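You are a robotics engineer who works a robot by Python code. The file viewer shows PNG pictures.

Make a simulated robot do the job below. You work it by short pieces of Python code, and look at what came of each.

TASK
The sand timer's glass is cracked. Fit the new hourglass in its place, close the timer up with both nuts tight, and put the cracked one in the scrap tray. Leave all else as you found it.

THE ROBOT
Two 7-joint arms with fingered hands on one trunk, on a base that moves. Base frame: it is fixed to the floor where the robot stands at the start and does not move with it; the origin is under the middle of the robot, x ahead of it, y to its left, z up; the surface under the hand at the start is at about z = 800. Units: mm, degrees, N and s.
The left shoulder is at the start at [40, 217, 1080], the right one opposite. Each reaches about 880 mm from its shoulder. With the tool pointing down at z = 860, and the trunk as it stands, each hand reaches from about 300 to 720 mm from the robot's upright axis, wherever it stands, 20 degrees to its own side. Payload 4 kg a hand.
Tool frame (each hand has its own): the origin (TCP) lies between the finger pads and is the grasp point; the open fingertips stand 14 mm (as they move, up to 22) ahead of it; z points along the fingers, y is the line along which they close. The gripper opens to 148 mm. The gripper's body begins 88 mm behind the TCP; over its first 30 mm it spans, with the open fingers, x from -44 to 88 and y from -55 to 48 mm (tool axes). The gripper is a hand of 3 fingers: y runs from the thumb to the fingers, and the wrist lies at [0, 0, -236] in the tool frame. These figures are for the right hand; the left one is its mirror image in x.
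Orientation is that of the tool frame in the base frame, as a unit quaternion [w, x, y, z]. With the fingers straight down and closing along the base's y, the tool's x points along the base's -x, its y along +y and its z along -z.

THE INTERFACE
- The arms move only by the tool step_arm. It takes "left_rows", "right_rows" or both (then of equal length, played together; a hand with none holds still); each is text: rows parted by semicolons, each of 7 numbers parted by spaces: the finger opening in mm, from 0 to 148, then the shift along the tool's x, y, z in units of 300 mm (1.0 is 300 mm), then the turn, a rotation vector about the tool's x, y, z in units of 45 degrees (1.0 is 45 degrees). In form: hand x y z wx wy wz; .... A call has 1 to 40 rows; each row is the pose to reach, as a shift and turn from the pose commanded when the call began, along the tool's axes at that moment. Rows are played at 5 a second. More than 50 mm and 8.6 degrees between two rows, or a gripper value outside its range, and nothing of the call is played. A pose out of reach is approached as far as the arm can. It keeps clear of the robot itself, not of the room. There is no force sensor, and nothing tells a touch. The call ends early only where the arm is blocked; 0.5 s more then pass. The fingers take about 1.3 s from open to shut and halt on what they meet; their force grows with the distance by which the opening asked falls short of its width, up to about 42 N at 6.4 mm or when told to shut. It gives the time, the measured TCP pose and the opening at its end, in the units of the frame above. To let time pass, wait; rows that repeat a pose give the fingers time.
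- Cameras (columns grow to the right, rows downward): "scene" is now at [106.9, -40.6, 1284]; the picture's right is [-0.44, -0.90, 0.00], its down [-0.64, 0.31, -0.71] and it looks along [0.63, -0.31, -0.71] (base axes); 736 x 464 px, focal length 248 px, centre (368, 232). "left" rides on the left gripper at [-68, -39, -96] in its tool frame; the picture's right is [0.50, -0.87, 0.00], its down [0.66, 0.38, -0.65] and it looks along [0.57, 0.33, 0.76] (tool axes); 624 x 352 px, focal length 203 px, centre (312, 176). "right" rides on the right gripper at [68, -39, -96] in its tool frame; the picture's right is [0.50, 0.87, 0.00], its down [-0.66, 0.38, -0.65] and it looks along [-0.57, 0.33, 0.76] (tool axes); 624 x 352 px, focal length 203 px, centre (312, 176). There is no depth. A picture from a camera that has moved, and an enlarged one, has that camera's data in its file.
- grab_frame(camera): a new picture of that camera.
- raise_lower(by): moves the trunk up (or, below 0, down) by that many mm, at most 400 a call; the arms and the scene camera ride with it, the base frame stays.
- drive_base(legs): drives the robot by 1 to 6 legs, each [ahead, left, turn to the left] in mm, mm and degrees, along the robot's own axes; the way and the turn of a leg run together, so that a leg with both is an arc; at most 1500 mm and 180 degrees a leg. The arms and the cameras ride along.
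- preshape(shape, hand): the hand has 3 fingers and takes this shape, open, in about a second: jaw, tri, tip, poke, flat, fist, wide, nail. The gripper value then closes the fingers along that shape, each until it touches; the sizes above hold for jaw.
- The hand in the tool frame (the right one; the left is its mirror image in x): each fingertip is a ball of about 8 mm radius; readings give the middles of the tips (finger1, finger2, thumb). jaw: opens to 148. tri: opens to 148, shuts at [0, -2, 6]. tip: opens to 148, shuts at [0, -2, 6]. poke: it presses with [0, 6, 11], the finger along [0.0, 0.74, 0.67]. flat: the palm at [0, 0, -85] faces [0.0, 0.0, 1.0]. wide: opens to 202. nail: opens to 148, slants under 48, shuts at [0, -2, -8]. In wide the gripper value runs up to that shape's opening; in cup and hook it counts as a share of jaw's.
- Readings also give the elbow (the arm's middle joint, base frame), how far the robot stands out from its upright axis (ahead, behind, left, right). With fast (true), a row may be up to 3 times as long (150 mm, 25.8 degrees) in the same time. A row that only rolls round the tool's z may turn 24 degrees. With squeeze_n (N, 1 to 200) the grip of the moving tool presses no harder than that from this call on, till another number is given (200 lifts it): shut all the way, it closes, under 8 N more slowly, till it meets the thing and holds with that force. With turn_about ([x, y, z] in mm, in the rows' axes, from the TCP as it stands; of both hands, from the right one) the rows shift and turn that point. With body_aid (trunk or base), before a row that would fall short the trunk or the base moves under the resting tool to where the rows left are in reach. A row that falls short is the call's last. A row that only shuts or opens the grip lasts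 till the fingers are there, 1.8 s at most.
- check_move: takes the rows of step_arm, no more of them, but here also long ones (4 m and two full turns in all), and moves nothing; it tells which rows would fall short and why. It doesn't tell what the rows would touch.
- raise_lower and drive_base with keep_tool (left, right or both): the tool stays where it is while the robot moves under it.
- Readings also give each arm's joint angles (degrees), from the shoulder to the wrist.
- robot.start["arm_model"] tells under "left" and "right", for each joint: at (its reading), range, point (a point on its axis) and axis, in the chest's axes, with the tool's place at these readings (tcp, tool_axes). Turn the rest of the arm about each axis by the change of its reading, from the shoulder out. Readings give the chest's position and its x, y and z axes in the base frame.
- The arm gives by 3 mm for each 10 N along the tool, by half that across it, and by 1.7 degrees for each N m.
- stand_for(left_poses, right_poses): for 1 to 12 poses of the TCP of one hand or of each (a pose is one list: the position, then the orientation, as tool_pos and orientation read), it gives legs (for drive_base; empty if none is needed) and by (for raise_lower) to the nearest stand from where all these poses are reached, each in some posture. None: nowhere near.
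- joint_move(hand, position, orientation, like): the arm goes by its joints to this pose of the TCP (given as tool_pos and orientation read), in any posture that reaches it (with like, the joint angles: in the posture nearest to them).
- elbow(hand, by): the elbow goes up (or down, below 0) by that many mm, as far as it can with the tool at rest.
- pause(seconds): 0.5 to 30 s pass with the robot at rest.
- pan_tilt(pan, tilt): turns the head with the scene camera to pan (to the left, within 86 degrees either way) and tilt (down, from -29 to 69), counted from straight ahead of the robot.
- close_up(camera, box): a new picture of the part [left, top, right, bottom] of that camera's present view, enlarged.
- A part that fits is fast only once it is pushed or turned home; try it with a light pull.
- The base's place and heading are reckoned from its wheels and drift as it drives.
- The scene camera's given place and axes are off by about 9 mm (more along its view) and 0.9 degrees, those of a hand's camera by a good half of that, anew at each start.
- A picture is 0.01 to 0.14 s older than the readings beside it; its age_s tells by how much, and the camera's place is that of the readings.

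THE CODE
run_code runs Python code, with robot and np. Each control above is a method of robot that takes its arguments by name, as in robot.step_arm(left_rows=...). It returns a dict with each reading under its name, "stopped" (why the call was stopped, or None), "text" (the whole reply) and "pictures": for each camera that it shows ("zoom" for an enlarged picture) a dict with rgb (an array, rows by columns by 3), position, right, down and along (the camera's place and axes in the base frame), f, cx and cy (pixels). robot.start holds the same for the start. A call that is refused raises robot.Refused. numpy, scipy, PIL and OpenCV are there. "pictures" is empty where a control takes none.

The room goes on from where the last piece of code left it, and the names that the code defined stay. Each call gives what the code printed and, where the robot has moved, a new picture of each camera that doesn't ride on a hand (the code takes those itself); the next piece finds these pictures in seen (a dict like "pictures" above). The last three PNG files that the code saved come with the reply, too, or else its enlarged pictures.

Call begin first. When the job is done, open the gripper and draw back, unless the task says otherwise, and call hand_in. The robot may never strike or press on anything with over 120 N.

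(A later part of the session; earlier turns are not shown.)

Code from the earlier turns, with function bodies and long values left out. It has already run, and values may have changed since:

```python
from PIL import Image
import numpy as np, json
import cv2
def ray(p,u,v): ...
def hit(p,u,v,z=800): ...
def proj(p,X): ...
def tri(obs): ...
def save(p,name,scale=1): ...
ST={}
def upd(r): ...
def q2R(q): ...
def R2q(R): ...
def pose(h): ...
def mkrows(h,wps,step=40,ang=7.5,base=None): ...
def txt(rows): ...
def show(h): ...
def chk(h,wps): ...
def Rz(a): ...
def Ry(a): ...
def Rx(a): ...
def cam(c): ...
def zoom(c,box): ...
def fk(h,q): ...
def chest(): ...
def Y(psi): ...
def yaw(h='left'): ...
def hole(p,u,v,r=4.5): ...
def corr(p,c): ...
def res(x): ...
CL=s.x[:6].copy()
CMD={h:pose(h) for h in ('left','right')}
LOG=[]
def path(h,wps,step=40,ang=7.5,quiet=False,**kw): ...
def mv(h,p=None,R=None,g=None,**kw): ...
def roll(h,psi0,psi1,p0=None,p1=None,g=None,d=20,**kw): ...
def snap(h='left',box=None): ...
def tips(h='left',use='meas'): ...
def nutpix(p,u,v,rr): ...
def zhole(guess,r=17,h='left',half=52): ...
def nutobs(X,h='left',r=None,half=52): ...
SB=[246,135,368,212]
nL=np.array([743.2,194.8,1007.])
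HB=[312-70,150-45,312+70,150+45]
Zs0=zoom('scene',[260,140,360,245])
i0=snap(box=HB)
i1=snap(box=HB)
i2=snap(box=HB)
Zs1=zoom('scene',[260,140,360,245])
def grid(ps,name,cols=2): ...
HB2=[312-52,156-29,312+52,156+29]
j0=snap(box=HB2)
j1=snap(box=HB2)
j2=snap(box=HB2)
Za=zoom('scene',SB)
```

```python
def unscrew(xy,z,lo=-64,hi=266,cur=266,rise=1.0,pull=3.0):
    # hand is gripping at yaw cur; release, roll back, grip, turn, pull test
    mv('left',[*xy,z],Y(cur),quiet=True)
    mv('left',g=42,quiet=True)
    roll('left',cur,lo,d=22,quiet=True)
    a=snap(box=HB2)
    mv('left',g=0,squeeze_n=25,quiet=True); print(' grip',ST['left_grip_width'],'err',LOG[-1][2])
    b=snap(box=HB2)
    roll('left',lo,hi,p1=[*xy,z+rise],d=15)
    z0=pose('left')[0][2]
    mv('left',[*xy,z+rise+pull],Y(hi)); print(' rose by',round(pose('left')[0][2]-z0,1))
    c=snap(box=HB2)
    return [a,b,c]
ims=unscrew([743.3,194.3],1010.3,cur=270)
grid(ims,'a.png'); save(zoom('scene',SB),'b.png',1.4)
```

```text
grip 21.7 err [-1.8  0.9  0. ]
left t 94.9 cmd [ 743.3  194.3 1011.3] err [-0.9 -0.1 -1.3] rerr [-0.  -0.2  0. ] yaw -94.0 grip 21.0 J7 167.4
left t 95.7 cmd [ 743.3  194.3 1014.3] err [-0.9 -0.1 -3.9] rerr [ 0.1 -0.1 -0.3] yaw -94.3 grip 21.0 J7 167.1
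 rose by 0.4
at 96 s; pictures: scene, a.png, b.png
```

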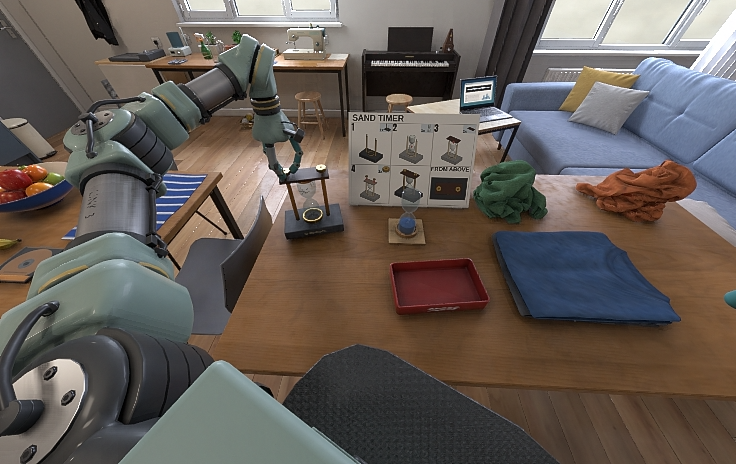

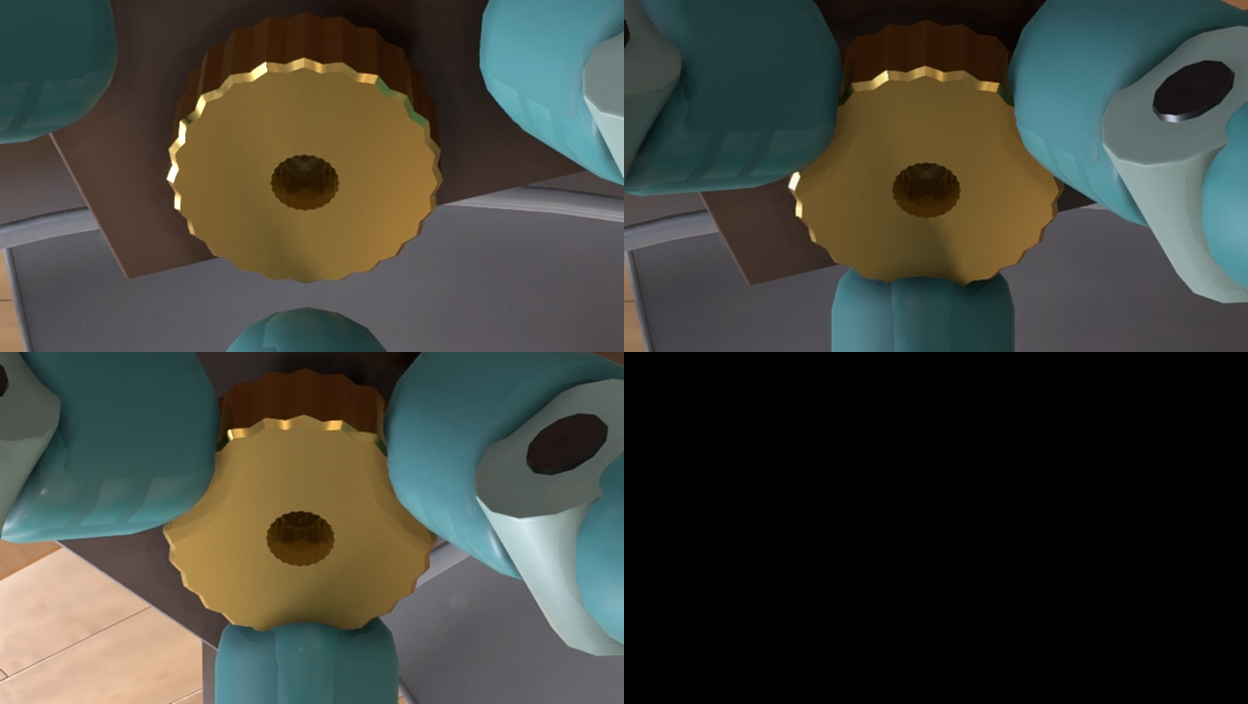

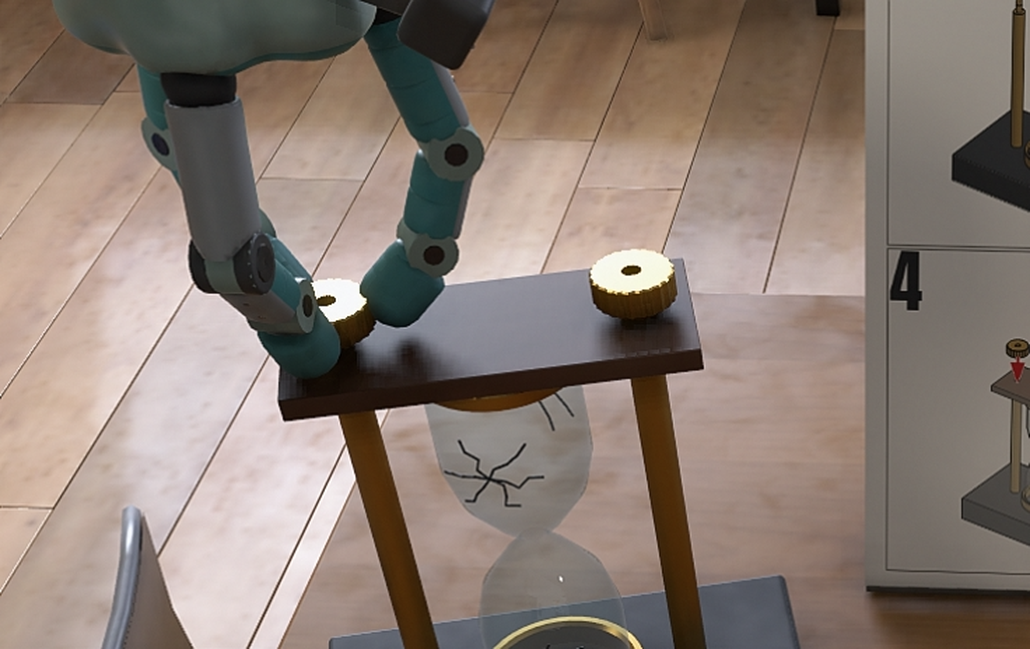

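```python
ims=unscrew([743.3,194.3],1010.5,cur=266,pull=2.5)
grid(ims,'a.png'); save(zoom('scene',SB),'b.png',1.4)
```

```text
grip 22.3 err [-0.2  1.  -1.9]
left t 109.7 cmd [ 743.3  194.3 1011.5] err [-0.1  0.3 -1.2] rerr [ 0.1 -0.1 -0.1] yaw -94.1 grip 22.3 J7 167.6
left t 110.3 cmd [ 743.3  194.3 1014. ] err [-0.2  0.3 -3.4] rerr [-0.  -0.  -0.1] yaw -94.1 grip 22.3 J7 167.5
 rose by 0.3
at 110 s; pictures: scene, a.png, b.png
```

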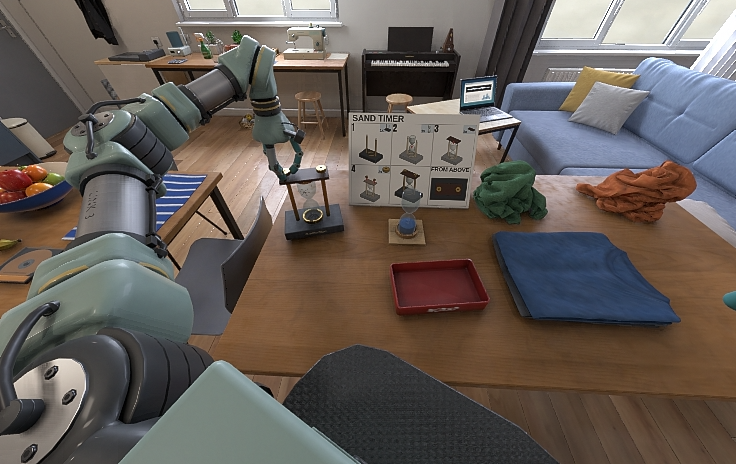

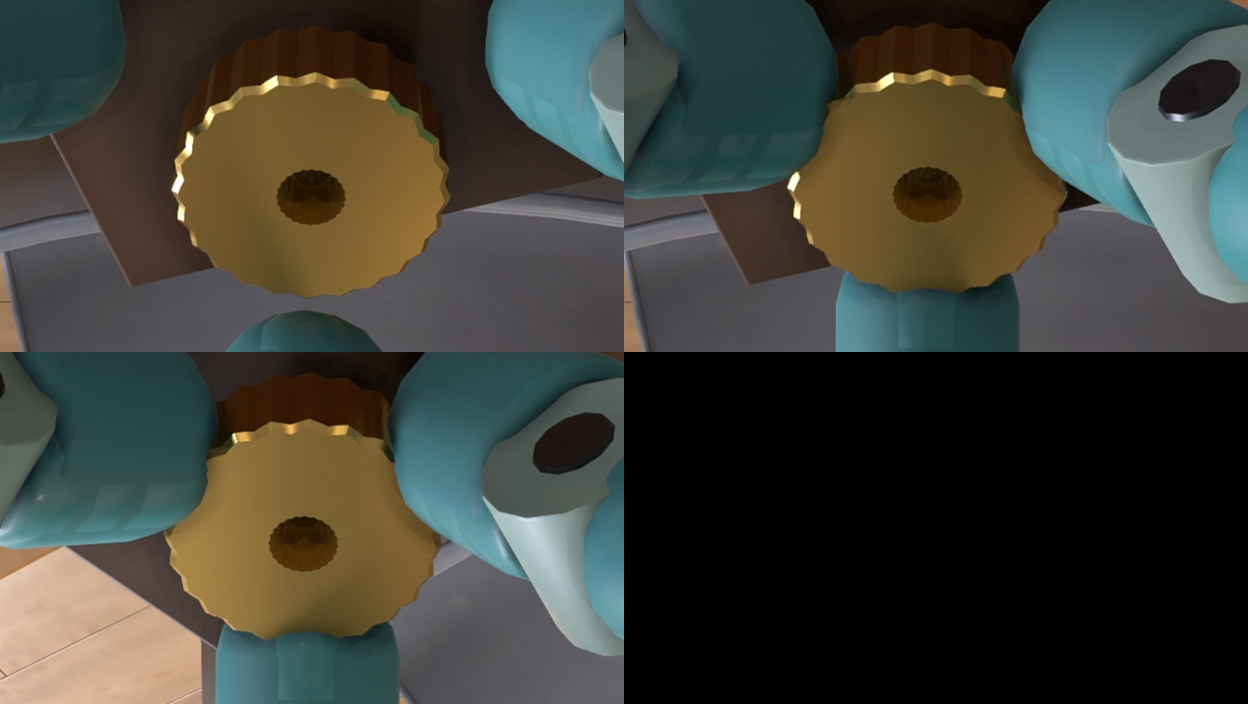

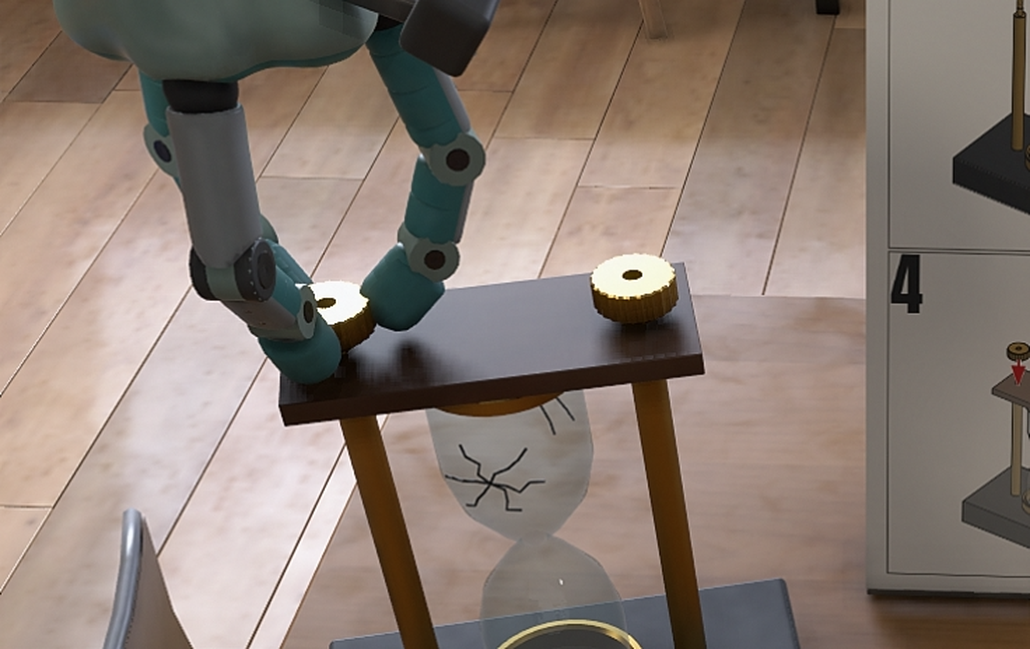

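```python
def unscrew(xy,z,lo=-64,hi=266,cur=266,rise=0.9,pull=2.5):
    mv('left',[*xy,z],Y(cur),quiet=True)
    mv('left',g=42,quiet=True)
    roll('left',cur,lo,d=22,quiet=True)
    a=snap(box=HB2)
    mv('left',g=0,squeeze_n=25,quiet=True); print(' grip',ST['left_grip_width'],'err',LOG[-1][2])
    roll('left',lo,hi,p1=[*xy,z+rise],d=15,quiet=True)
    z0=pose('left')[0][2]
    mv('left',[*xy,z+rise+pull],Y(hi)); rose=pose('left')[0][2]-z0; print(' rose by',round(rose,1))
    c=snap(box=HB2)
    return [a,c],rose,LOG[-1][2][2]
ims=[];z=1011.0
for k in range(2):
    i,rose,ez=unscrew([743.3,194.3],z); ims+=i; z+=0.9
    if rose>1.3 or ez>-1.8: break
grid(ims,'a.png'); save(zoom('scene',SB),'b.png',1.4)
```

```text
grip 23.2 err [-0.5  0.2 -2.1]
left t 123.3 cmd [ 743.3  194.3 1014.4] err [ 1.   0.5 -4.4] rerr [-0.2  0.3  0. ] yaw -94.0 grip 22.9 J7 167.3
 rose by 0.4
 grip 23.7 err [-0.6 -0.4 -1.3]
left t 136.0 cmd [ 743.3  194.3 1015.3] err [-0.9 -0.4 -0.5] rerr [-0.1  0.1 -0.3] yaw -94.3 grip 23.4 J7 167.0
 rose by 2.3
at 136 s; pictures: scene, a.png, b.png
```

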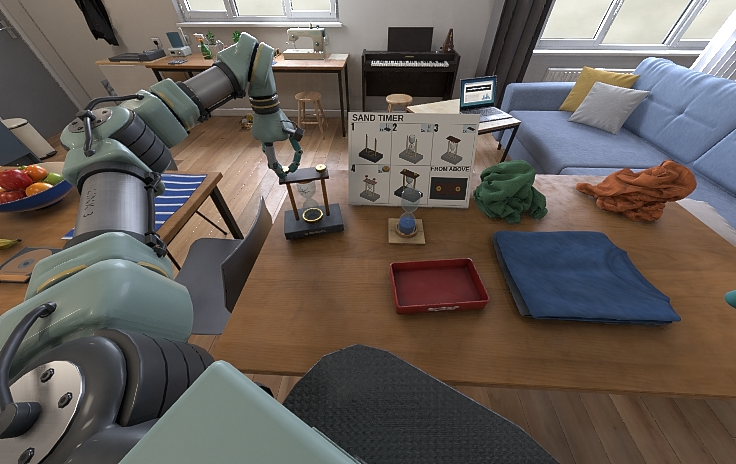

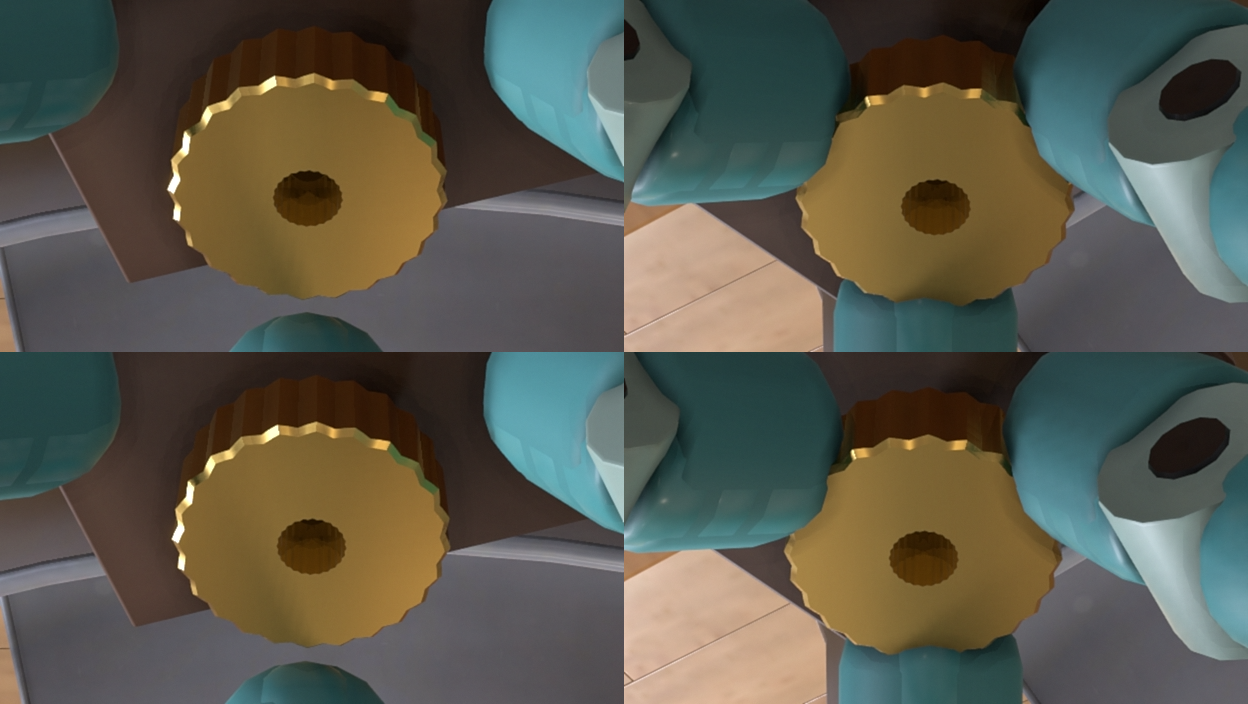

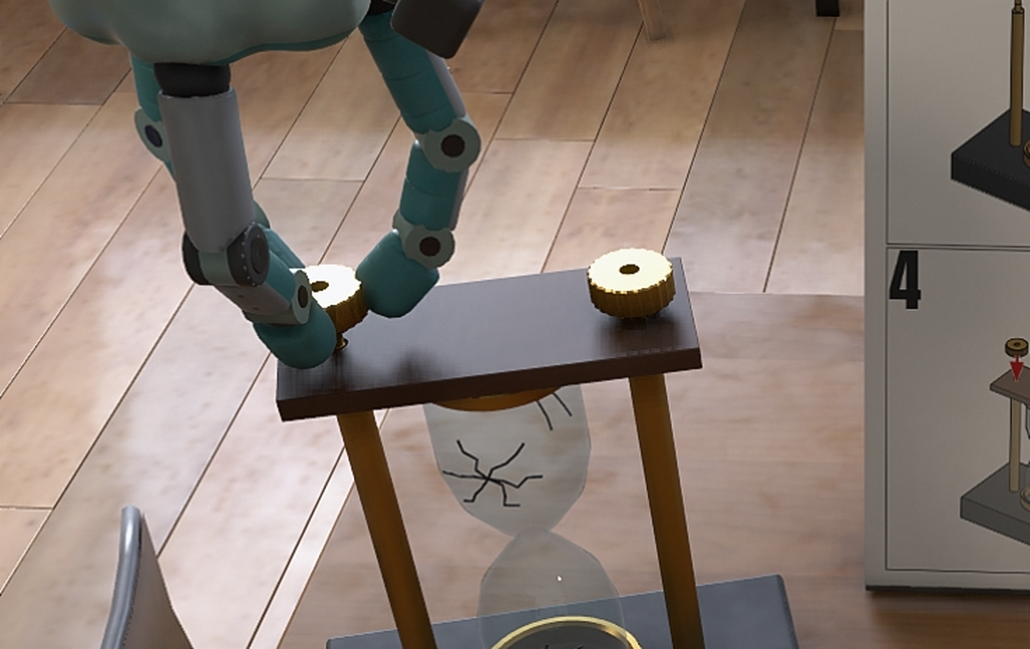

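```python
mv('left',[743.3,194.3,1030],Y(266),step=4)
k0=snap(box=[312-70,140-45,312+70,140+45])
save(zoom('scene',SB),'b.png',1.4)
mv('left',[743.3,194.3,1060],Y(266),step=10)
k1=snap(box=[312-70,120-45,312+70,120+45])
roll('left',266,180,p1=[640,200,1060],d=10)
k2=snap()
grid([k0,k1,k2],'a.png')
```

```text
left t 137.2 cmd [ 743.3  194.3 1030. ] err [-0.4  1.  -0.4] rerr [-0.1  0.1 -0.3] yaw -94.3 grip 23.9 J7 164.9
left t 138.2 cmd [ 743.3  194.3 1060. ] err [-0.7  0.6  0.2] rerr [-0.2  0.1 -0.5] yaw -94.5 grip 23.9 J7 161.0
Traceback (most recent call last):
  File "code23", line 7, in <module>
    roll('left',266,180,p1=[640,200,1060],d=10)
    ~~~~^^^^^^^^^^^^^^^^^^^^^^^^^^^^^^^^^^^^^^^
  File "code13", line 21, in roll
    return path(h,[(p0+(p1-p0)*i/n,Y(psi0+(psi1-psi0)*i/n),g) for i in range(1,n+1)],ang=25,**kw)
  File "code13", line 8, in path
    r=upd(robot.step_arm(**{h+'_rows':txt(rows)},**kw)); GR[h]=rows[-1][0]
          ~~~~~~~~~~~~~~^^^^^^^^^^^^^^^^^^^^^^^^^^^^^^
Refused: row 1 steps farther than a row can; nothing moved
at 138 s; pictures: scene, b.png
```

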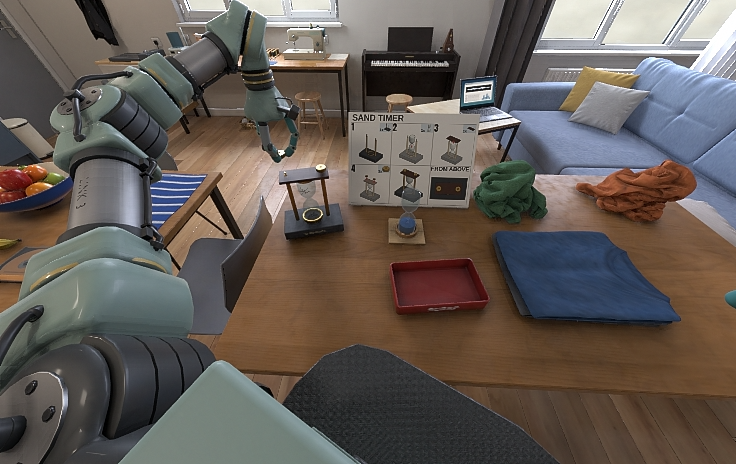

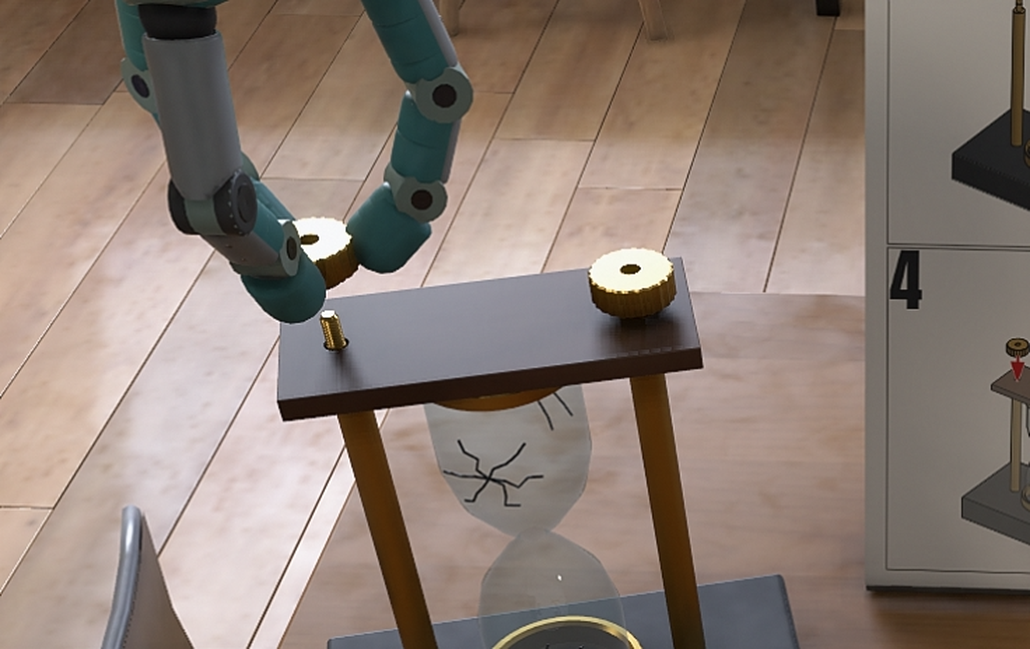

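```python
roll('left',266,200,p1=[600,200,1060],d=8)
mv('left',[590,200,860],Y(200),step=30)
k2=snap()
mv('left',[590,200,835],Y(200),step=10)
k3=snap()
grid([k0,k1,k2,k3],'a.png')
S=cam('scene');u,v=proj(S,[590,200,820])
Zs=zoom('scene',[u-61,v-50,u+61,v+27]); save(Zs,'b.png',1.4)
```

```text
left t 140.5 cmd [ 600.  200. 1060.] err [-1.7  2.5 -1.7] rerr [ 0.  -0.1 -0.4] yaw -160.4 grip 23.9 J7 115.6
left t 142.4 cmd [590. 200. 860.] err [ 0.4 -0.6 -1.4] rerr [-0.  -0.  -0.3] yaw -160.3 grip 23.1 J7 142.6
left t 143.5 cmd [590. 200. 835.] err [-1.4  1.3 -1.5] rerr [-0.  -0.  -0.3] yaw -160.3 grip 23.2 J7 144.9
at 143 s; pictures: scene, a.png, b.png
```

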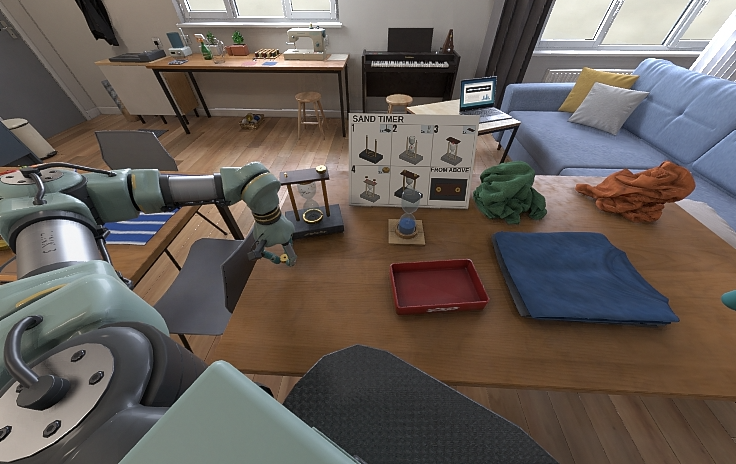

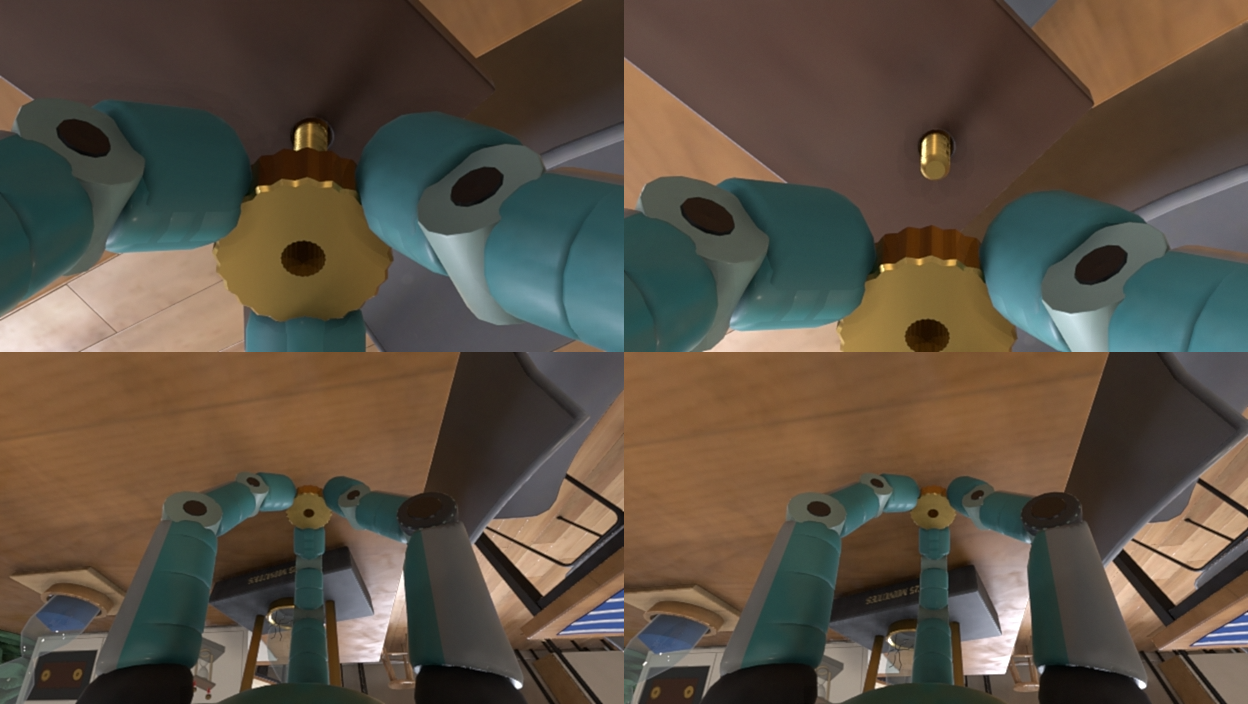

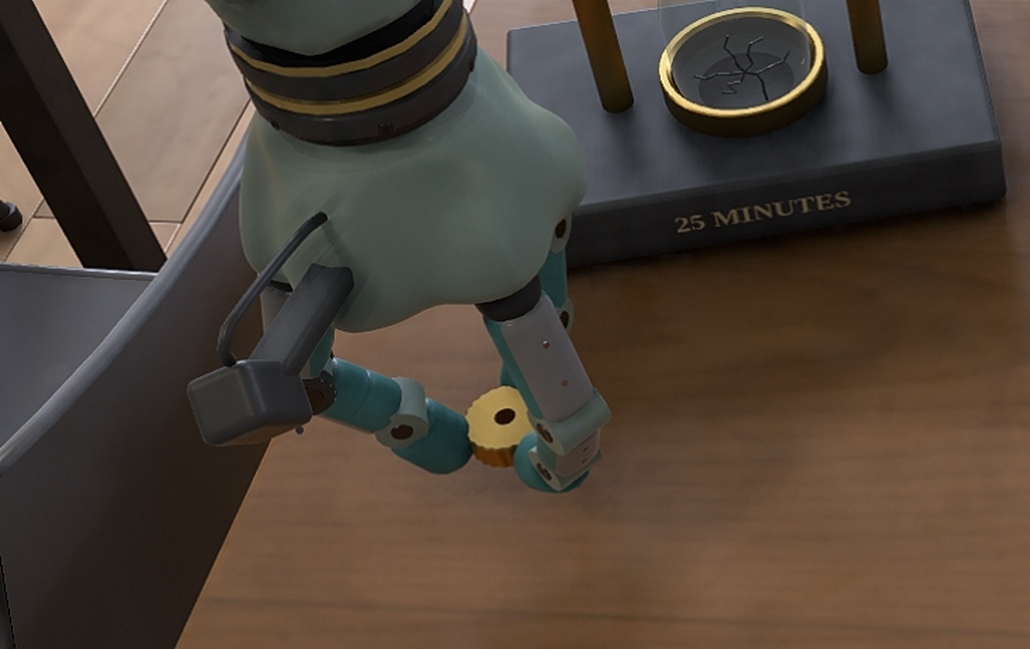

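```python
def descend(h,zs,thr=1.6,xy=None):
    p,R=CMD[h]; xy=p[:2] if xy is None else xy
    es=[]
    for z in zs:
        mv(h,[*xy,z],R,quiet=True); e=LOG[-1][2]; es.append(e[2]); print('  z',z,'meas %.1f'%(z+e[2]),'err',e,'grip',ST[h+'_grip_width'])
        if len(es)>1 and e[2]-np.median(es[:-1])>thr: return z+e[2]
    return None
zt=descend('left',np.arange(830,806,-2.0))
print(zt)
k4=snap(box=HB2)
Zs=zoom('scene',[u-61,v-50,u+61,v+27]); save(Zs,'b.png',1.4); save(k4,'a.png')
```

```text
z 830.0 meas 828.7 err [-1.   1.6 -1.3] grip 23.2
  z 828.0 meas 827.4 err [-0.1  1.5 -0.6] grip 23.2
  z 826.0 meas 825.3 err [-1.1  0.6 -0.7] grip 23.2
  z 824.0 meas 824.3 err [-1.7  0.3  0.3] grip 23.2
  z 822.0 meas 821.8 err [-1.5  0.9 -0.2] grip 22.5
  z 820.0 meas 820.3 err [-0.4  1.   0.3] grip 22.5
  z 818.0 meas 818.2 err [-0.9  0.3  0.2] grip 22.5
  z 816.0 meas 816.6 err [ 0.  -0.5  0.6] grip 22.5
  z 814.0 meas 814.4 err [-0.1  1.   0.4] grip 22.4
  z 812.0 meas 814.1 err [-0.1  0.9  2.1] grip 23.0
814.1
at 149 s; pictures: scene, b.png, a.png
```

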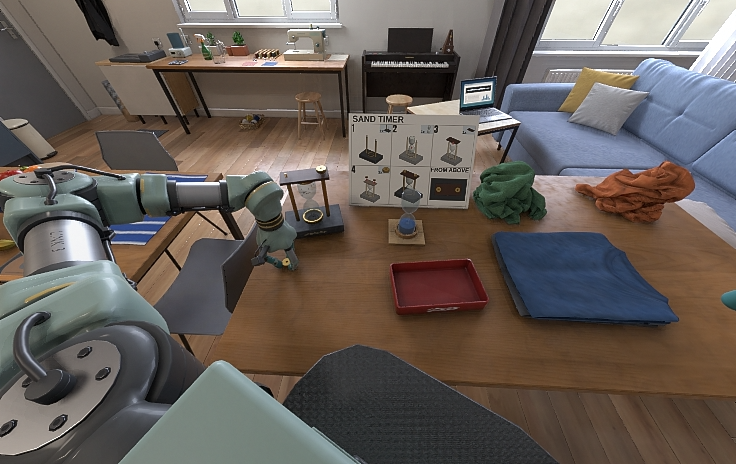

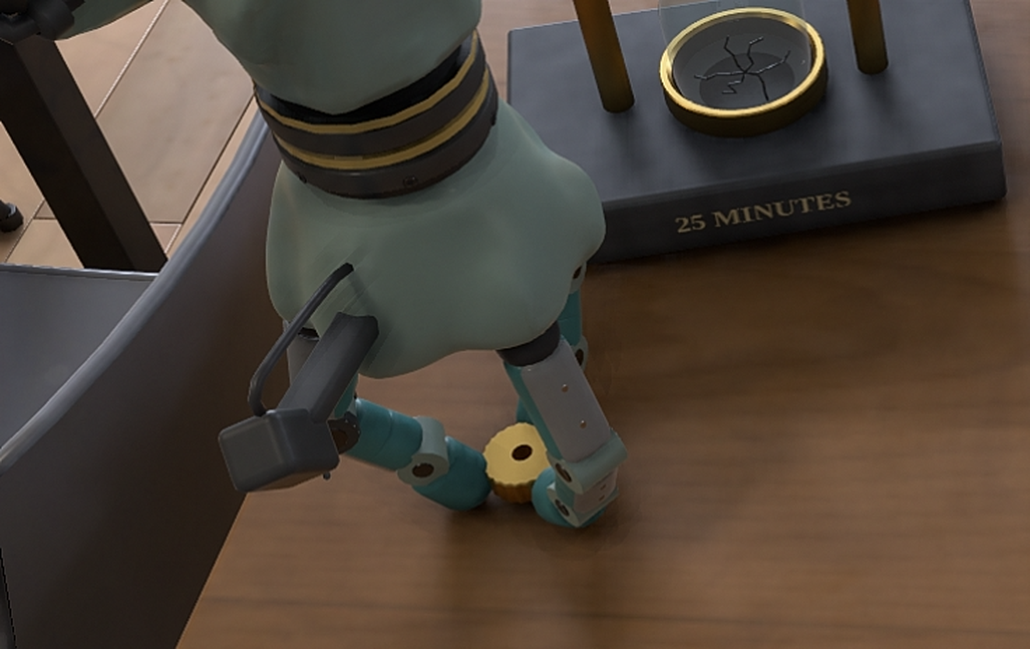

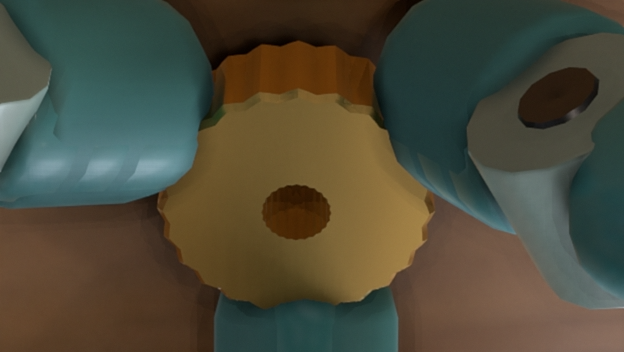

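```python
mv('left',[590,200,814],Y(200))
mv('left',g=30); mv('left',g=44)
k5=snap(box=HB2)
mv('left',[590,200,850],Y(200),step=12)
k6=snap(box=[312-70,120-45,312+70,120+45])
Zs=zoom('scene',[u-61,v-50,u+61,v+27]); save(Zs,'b.png',1.4)
mv('left',[590,200,1050],Y(200),step=40)
nR=np.array([765.0,100.6,1007.])
roll('left',200,120,p1=[*nR[:2],1050],d=8)
mv('left',[*nR[:2],1019],Y(120),g=50,step=10)
ims=[k5,k6];psi=120;H=[]
for ps in (120,-60):
    if ps!=psi: roll('left',psi,ps,d=15); psi=ps
    p,uv,g=nutobs(nR); H.append(hit(corr(p,CL),*uv,1007))
    print(ps,np.round(g,2),H[-1],p['tp'])
    im=p['rgb'].copy(); cv2.circle(im,(int(uv[0]),int(uv[1])),3,(255,0,0),-1); ims.append(im)
print(np.mean(H,0))
grid(ims,'a.png')
```

```text
left t 149.6 cmd [590. 200. 814.] err [0.  0.8 0. ] rerr [-0.  -0.  -0.3] yaw -160.3 grip 23.7 J7 146.9
left t 150.4 cmd [590. 200. 814.] err [0.1 0.6 0.1] rerr [-0.  -0.  -0.3] yaw -160.3 grip 28.7 J7 146.9
left t 151.4 cmd [590. 200. 814.] err [-0.7  0.4 -0.7] rerr [-0.  -0.  -0.3] yaw -160.3 grip 40.0 J7 146.9
left t 152.8 cmd [590. 200. 850.] err [-1.5  1.4  1.7] rerr [-0.  -0.  -0.3] yaw -160.3 grip 44.4 J7 143.2
left t 154.4 cmd [ 590.  200. 1050.] err [-0.1  1.   0.5] rerr [-0.1 -0.  -0.3] yaw -160.3 grip 44.4 J7 118.7
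left t 156.9 cmd [ 765.   100.6 1050. ] err [-1.8 -0.4 -0.5] rerr [ 0.   0.3 -0.3] yaw 119.7 grip 44.4 J7 28.2
left t 158.1 cmd [ 765.   100.6 1019. ] err [-0.5  1.1  0. ] rerr [ 0.1  0.1 -0. ] yaw 120.0 grip 49.2 J7 31.7
120 [309.1 149.1] [ 765.8  101.2 1007. ] [ 764.5  101.7 1019. ]
left t 161.1 cmd [ 765.   100.6 1019. ] err [-0.4 -1.   0.1] rerr [-0.2 -0.  -0.3] yaw -60.3 grip 49.2 J7 -145.3
-60 [313.4 151. ] [ 762.6   99.6 1007. ] [ 764.6   99.6 1019.1]
[ 764.2  100.4 1007. ]
at 161 s; pictures: scene, b.png, a.png
```

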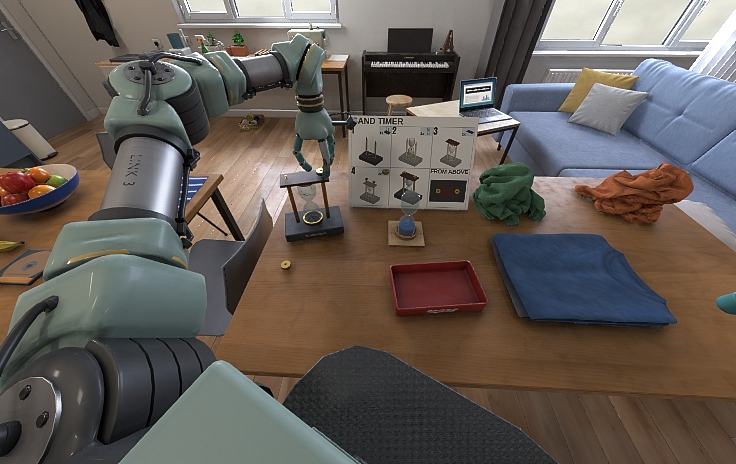

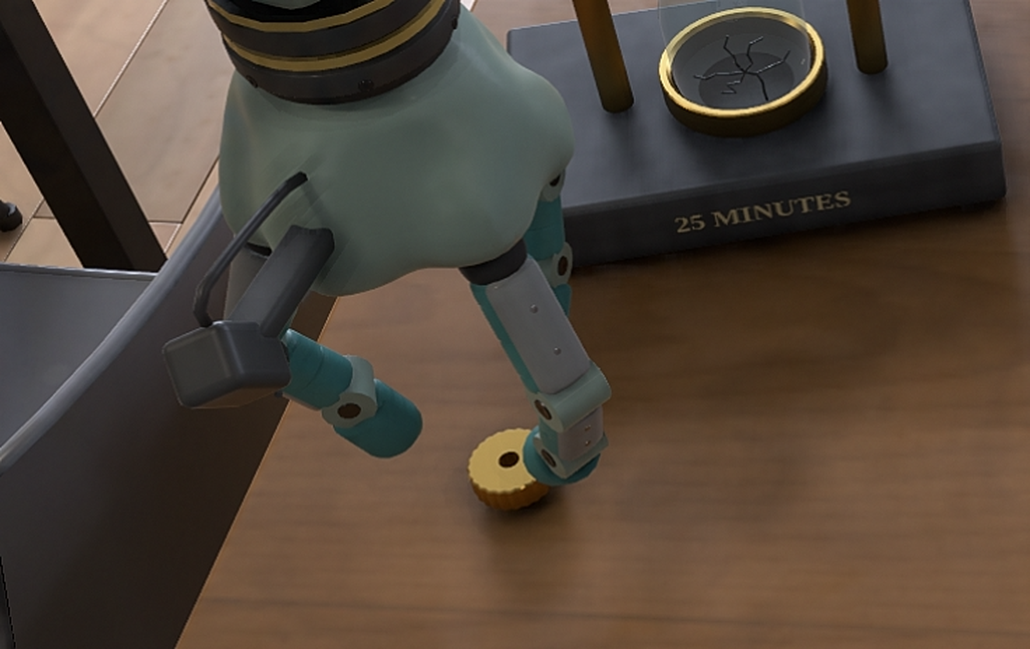

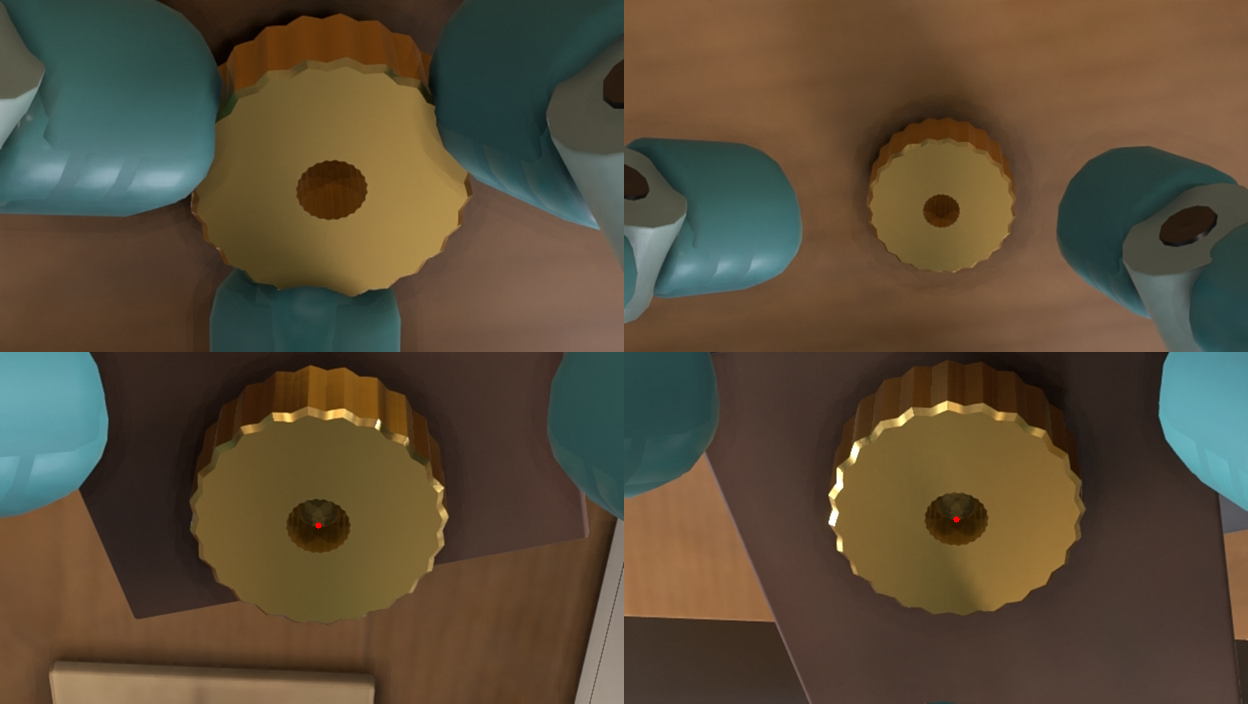

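```python
xyR=[764.5,100.5]
mv('left',[*xyR,1009.5],Y(-64),g=44,step=4)
Zs0=zoom('scene',[260,140,360,245])
mv('left',g=0,squeeze_n=30); print(ST['left_fingertips'])
i1=snap(box=HB2)
roll('left',-64,-26.5,d=5)
i2=snap(box=HB2)
Zs1=zoom('scene',[260,140,360,245])
grid([i1,i2],'a.png'); grid([Zs0,Zs1],'b.png')
```

```text
left t 162.1 cmd [ 764.5  100.5 1009.5] err [-0.8  1.2 -1.6] rerr [-0.1  0.2 -0.2] yaw -64.2 grip 44.1 J7 -148.2
left t 163.9 cmd [ 764.5  100.5 1009.5] err [ 0.5 -1.4 -0.9] rerr [-0.1  0.2 -0.2] yaw -64.2 grip 22.2 J7 -148.1
[[-14.9, 9.9, 5.3], [15.4, 9.9, 5.4], [0.0, -18.2, 4.1]]
left t 166.4 cmd [ 764.5  100.5 1009.5] err [ 1.  -1.1 -0.5] rerr [-0.1  0.1 -0.3] yaw -26.8 grip 22.1 J7 -111.1
at 166 s; pictures: scene, a.png, b.png
```

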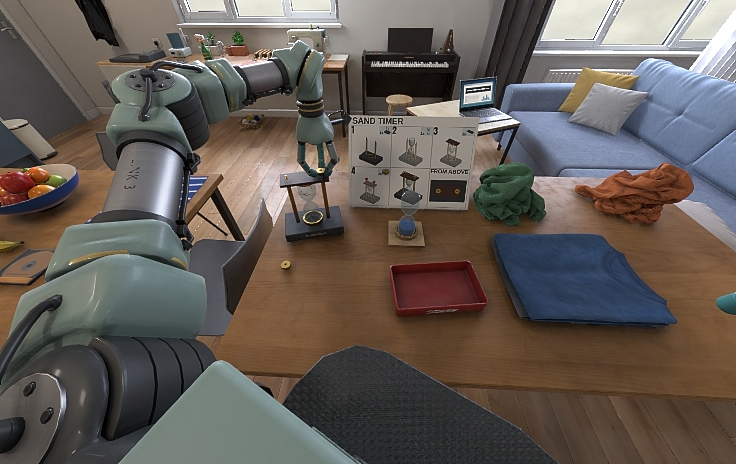

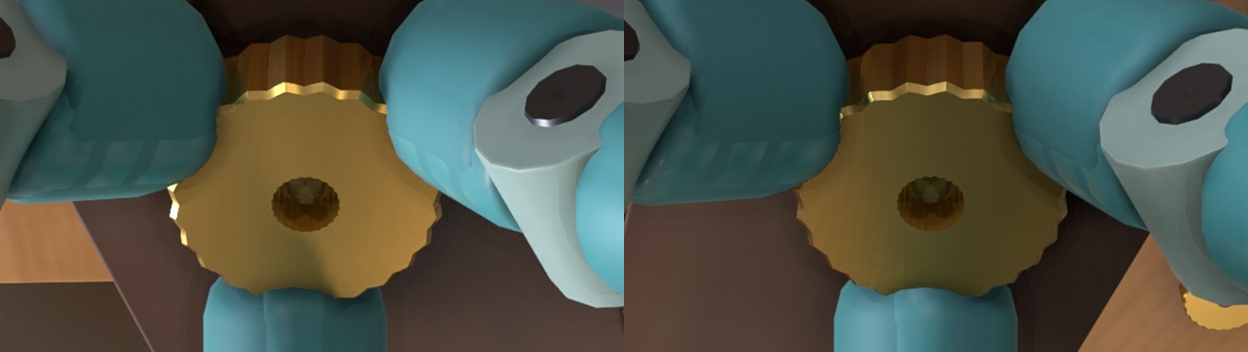

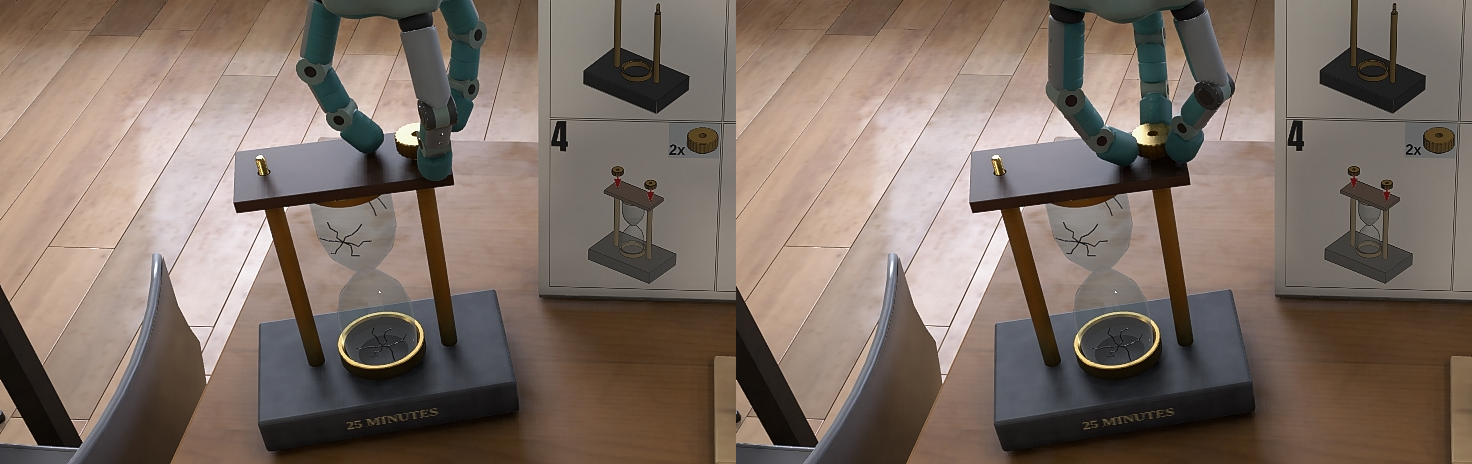

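```python
roll('left',-26.5,262,p1=[*xyR,1010],d=15)
ims=[];z=1010.0
for k in range(3):
    i,rose,ez=unscrew(xyR,z,lo=-68,hi=262,cur=262); ims+=i; z+=0.9
    if rose>1.3 or ez>-1.5: break
grid(ims,'a.png'); save(zoom('scene',SB),'b.png',1.4)
```

```text
left t 170.9 cmd [ 764.5  100.5 1010. ] err [-0.1 -1.3 -0.5] rerr [ 0.   0.2 -0.1] yaw -98.1 grip 22.3 J7 168.8
 grip 23.0 err [ 0.9 -0.9 -1.4]
left t 184.1 cmd [ 764.5  100.5 1013.4] err [-1.3 -1.1 -3.7] rerr [-0.1 -0.1  0.1] yaw -97.9 grip 23.0 J7 169.6
 rose by 0.3
 grip 23.8 err [-0.8  1.4 -1.8]
left t 196.4 cmd [ 764.5  100.5 1014.3] err [-0.2  0.5 -2.1] rerr [-0.2  0.  -0.2] yaw -98.2 grip 23.8 J7 168.9
 rose by 0.5
 grip 22.9 err [ 0.  -1.3 -1.6]
left t 208.4 cmd [ 764.5  100.5 1015.2] err [-1.8  1.  -2.7] rerr [ 0.2 -0.1  0. ] yaw -98.0 grip 22.8 J7 169.3
 rose by 0.3
at 208 s; pictures: scene, a.png, b.png
```

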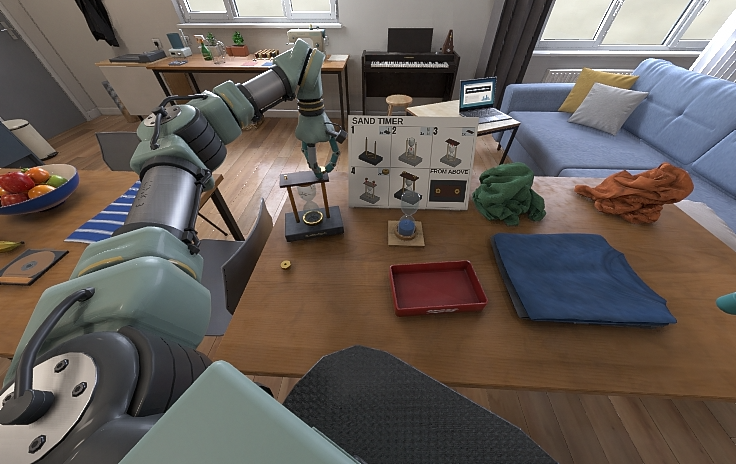

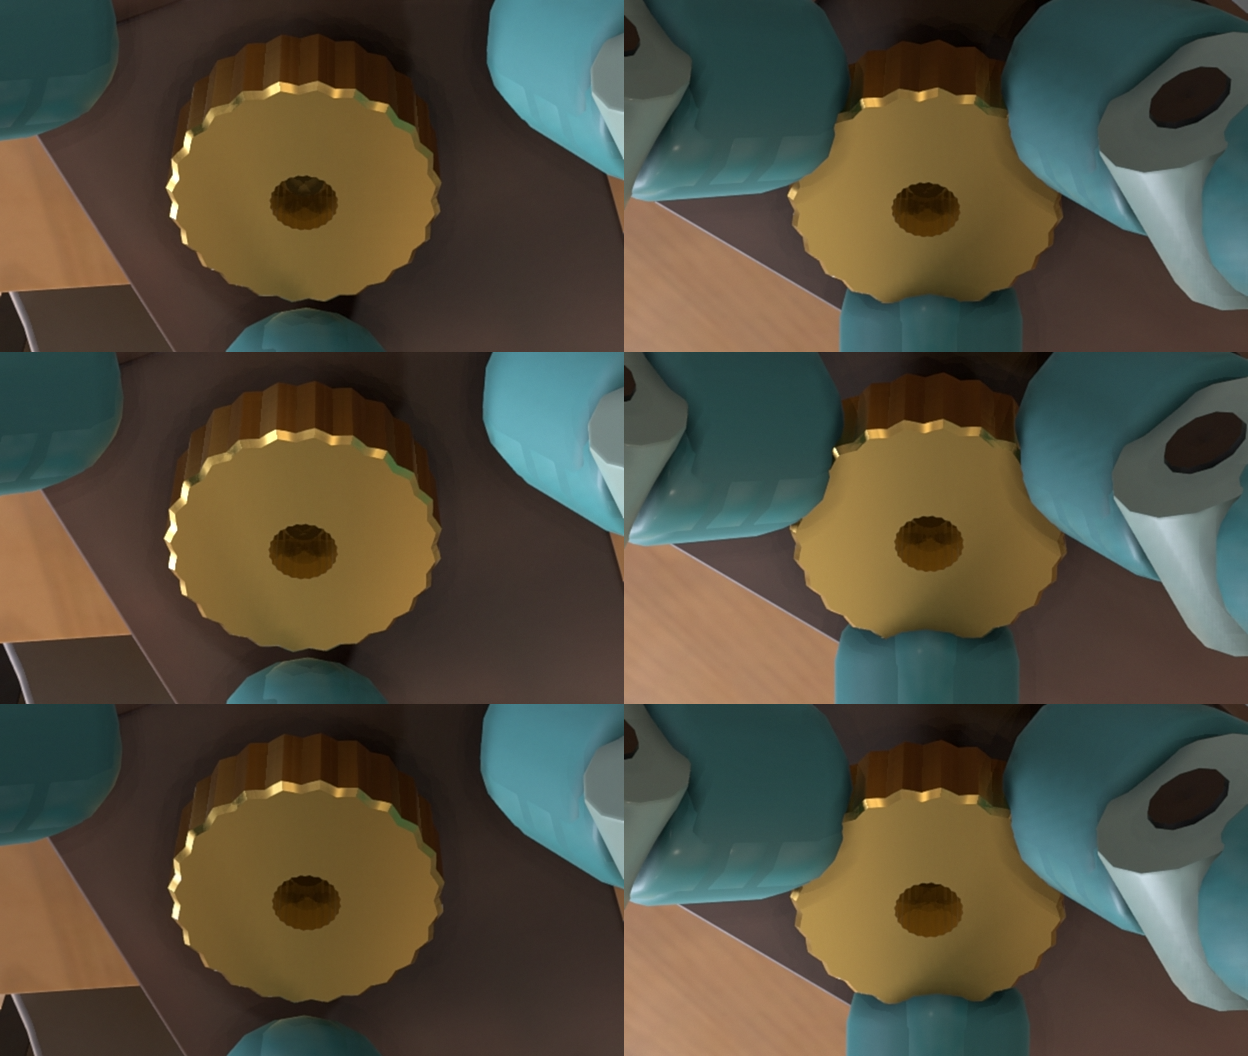

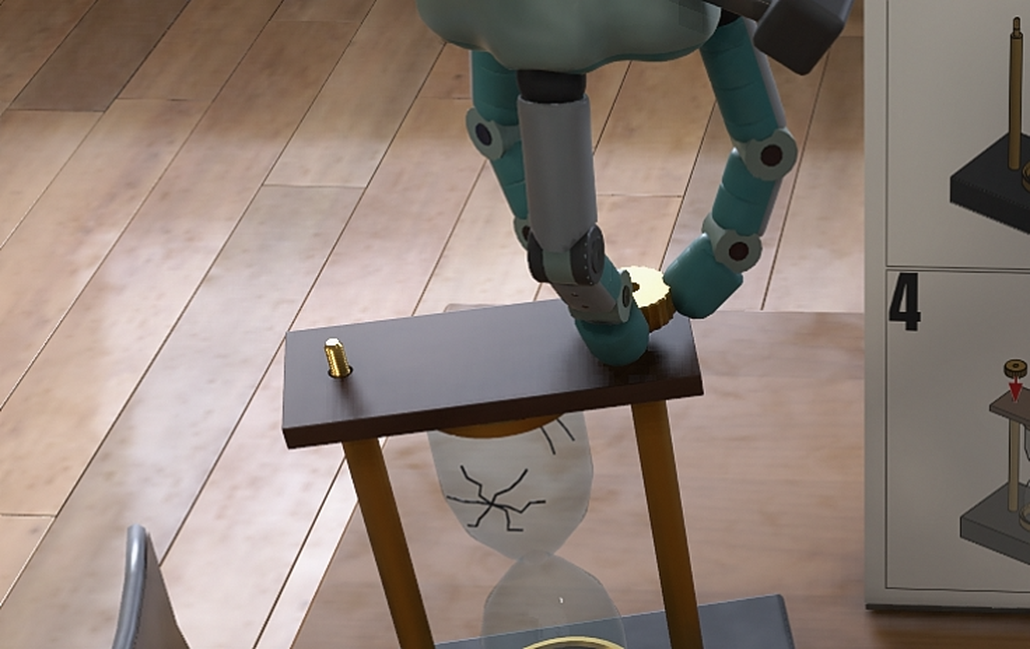

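```python
i,rose,ez=unscrew(xyR,1012.4,lo=-68,hi=262,cur=262)
if rose>1.3:
    mv('left',[*xyR,1030],Y(262),step=4)
    i.append(snap(box=[312-70,140-45,312+70,140+45]))
grid(i,'a.png'); save(zoom('scene',SB),'b.png',1.4)
```

```text
grip 22.7 err [-0.7  0.  -1.6]
left t 221.5 cmd [ 764.5  100.5 1015.8] err [-2.4  0.8 -0.7] rerr [ 0.2 -0.1 -0.2] yaw -98.2 grip 22.6 J7 168.5
 rose by 1.1
at 221 s; pictures: scene, a.png, b.png
```

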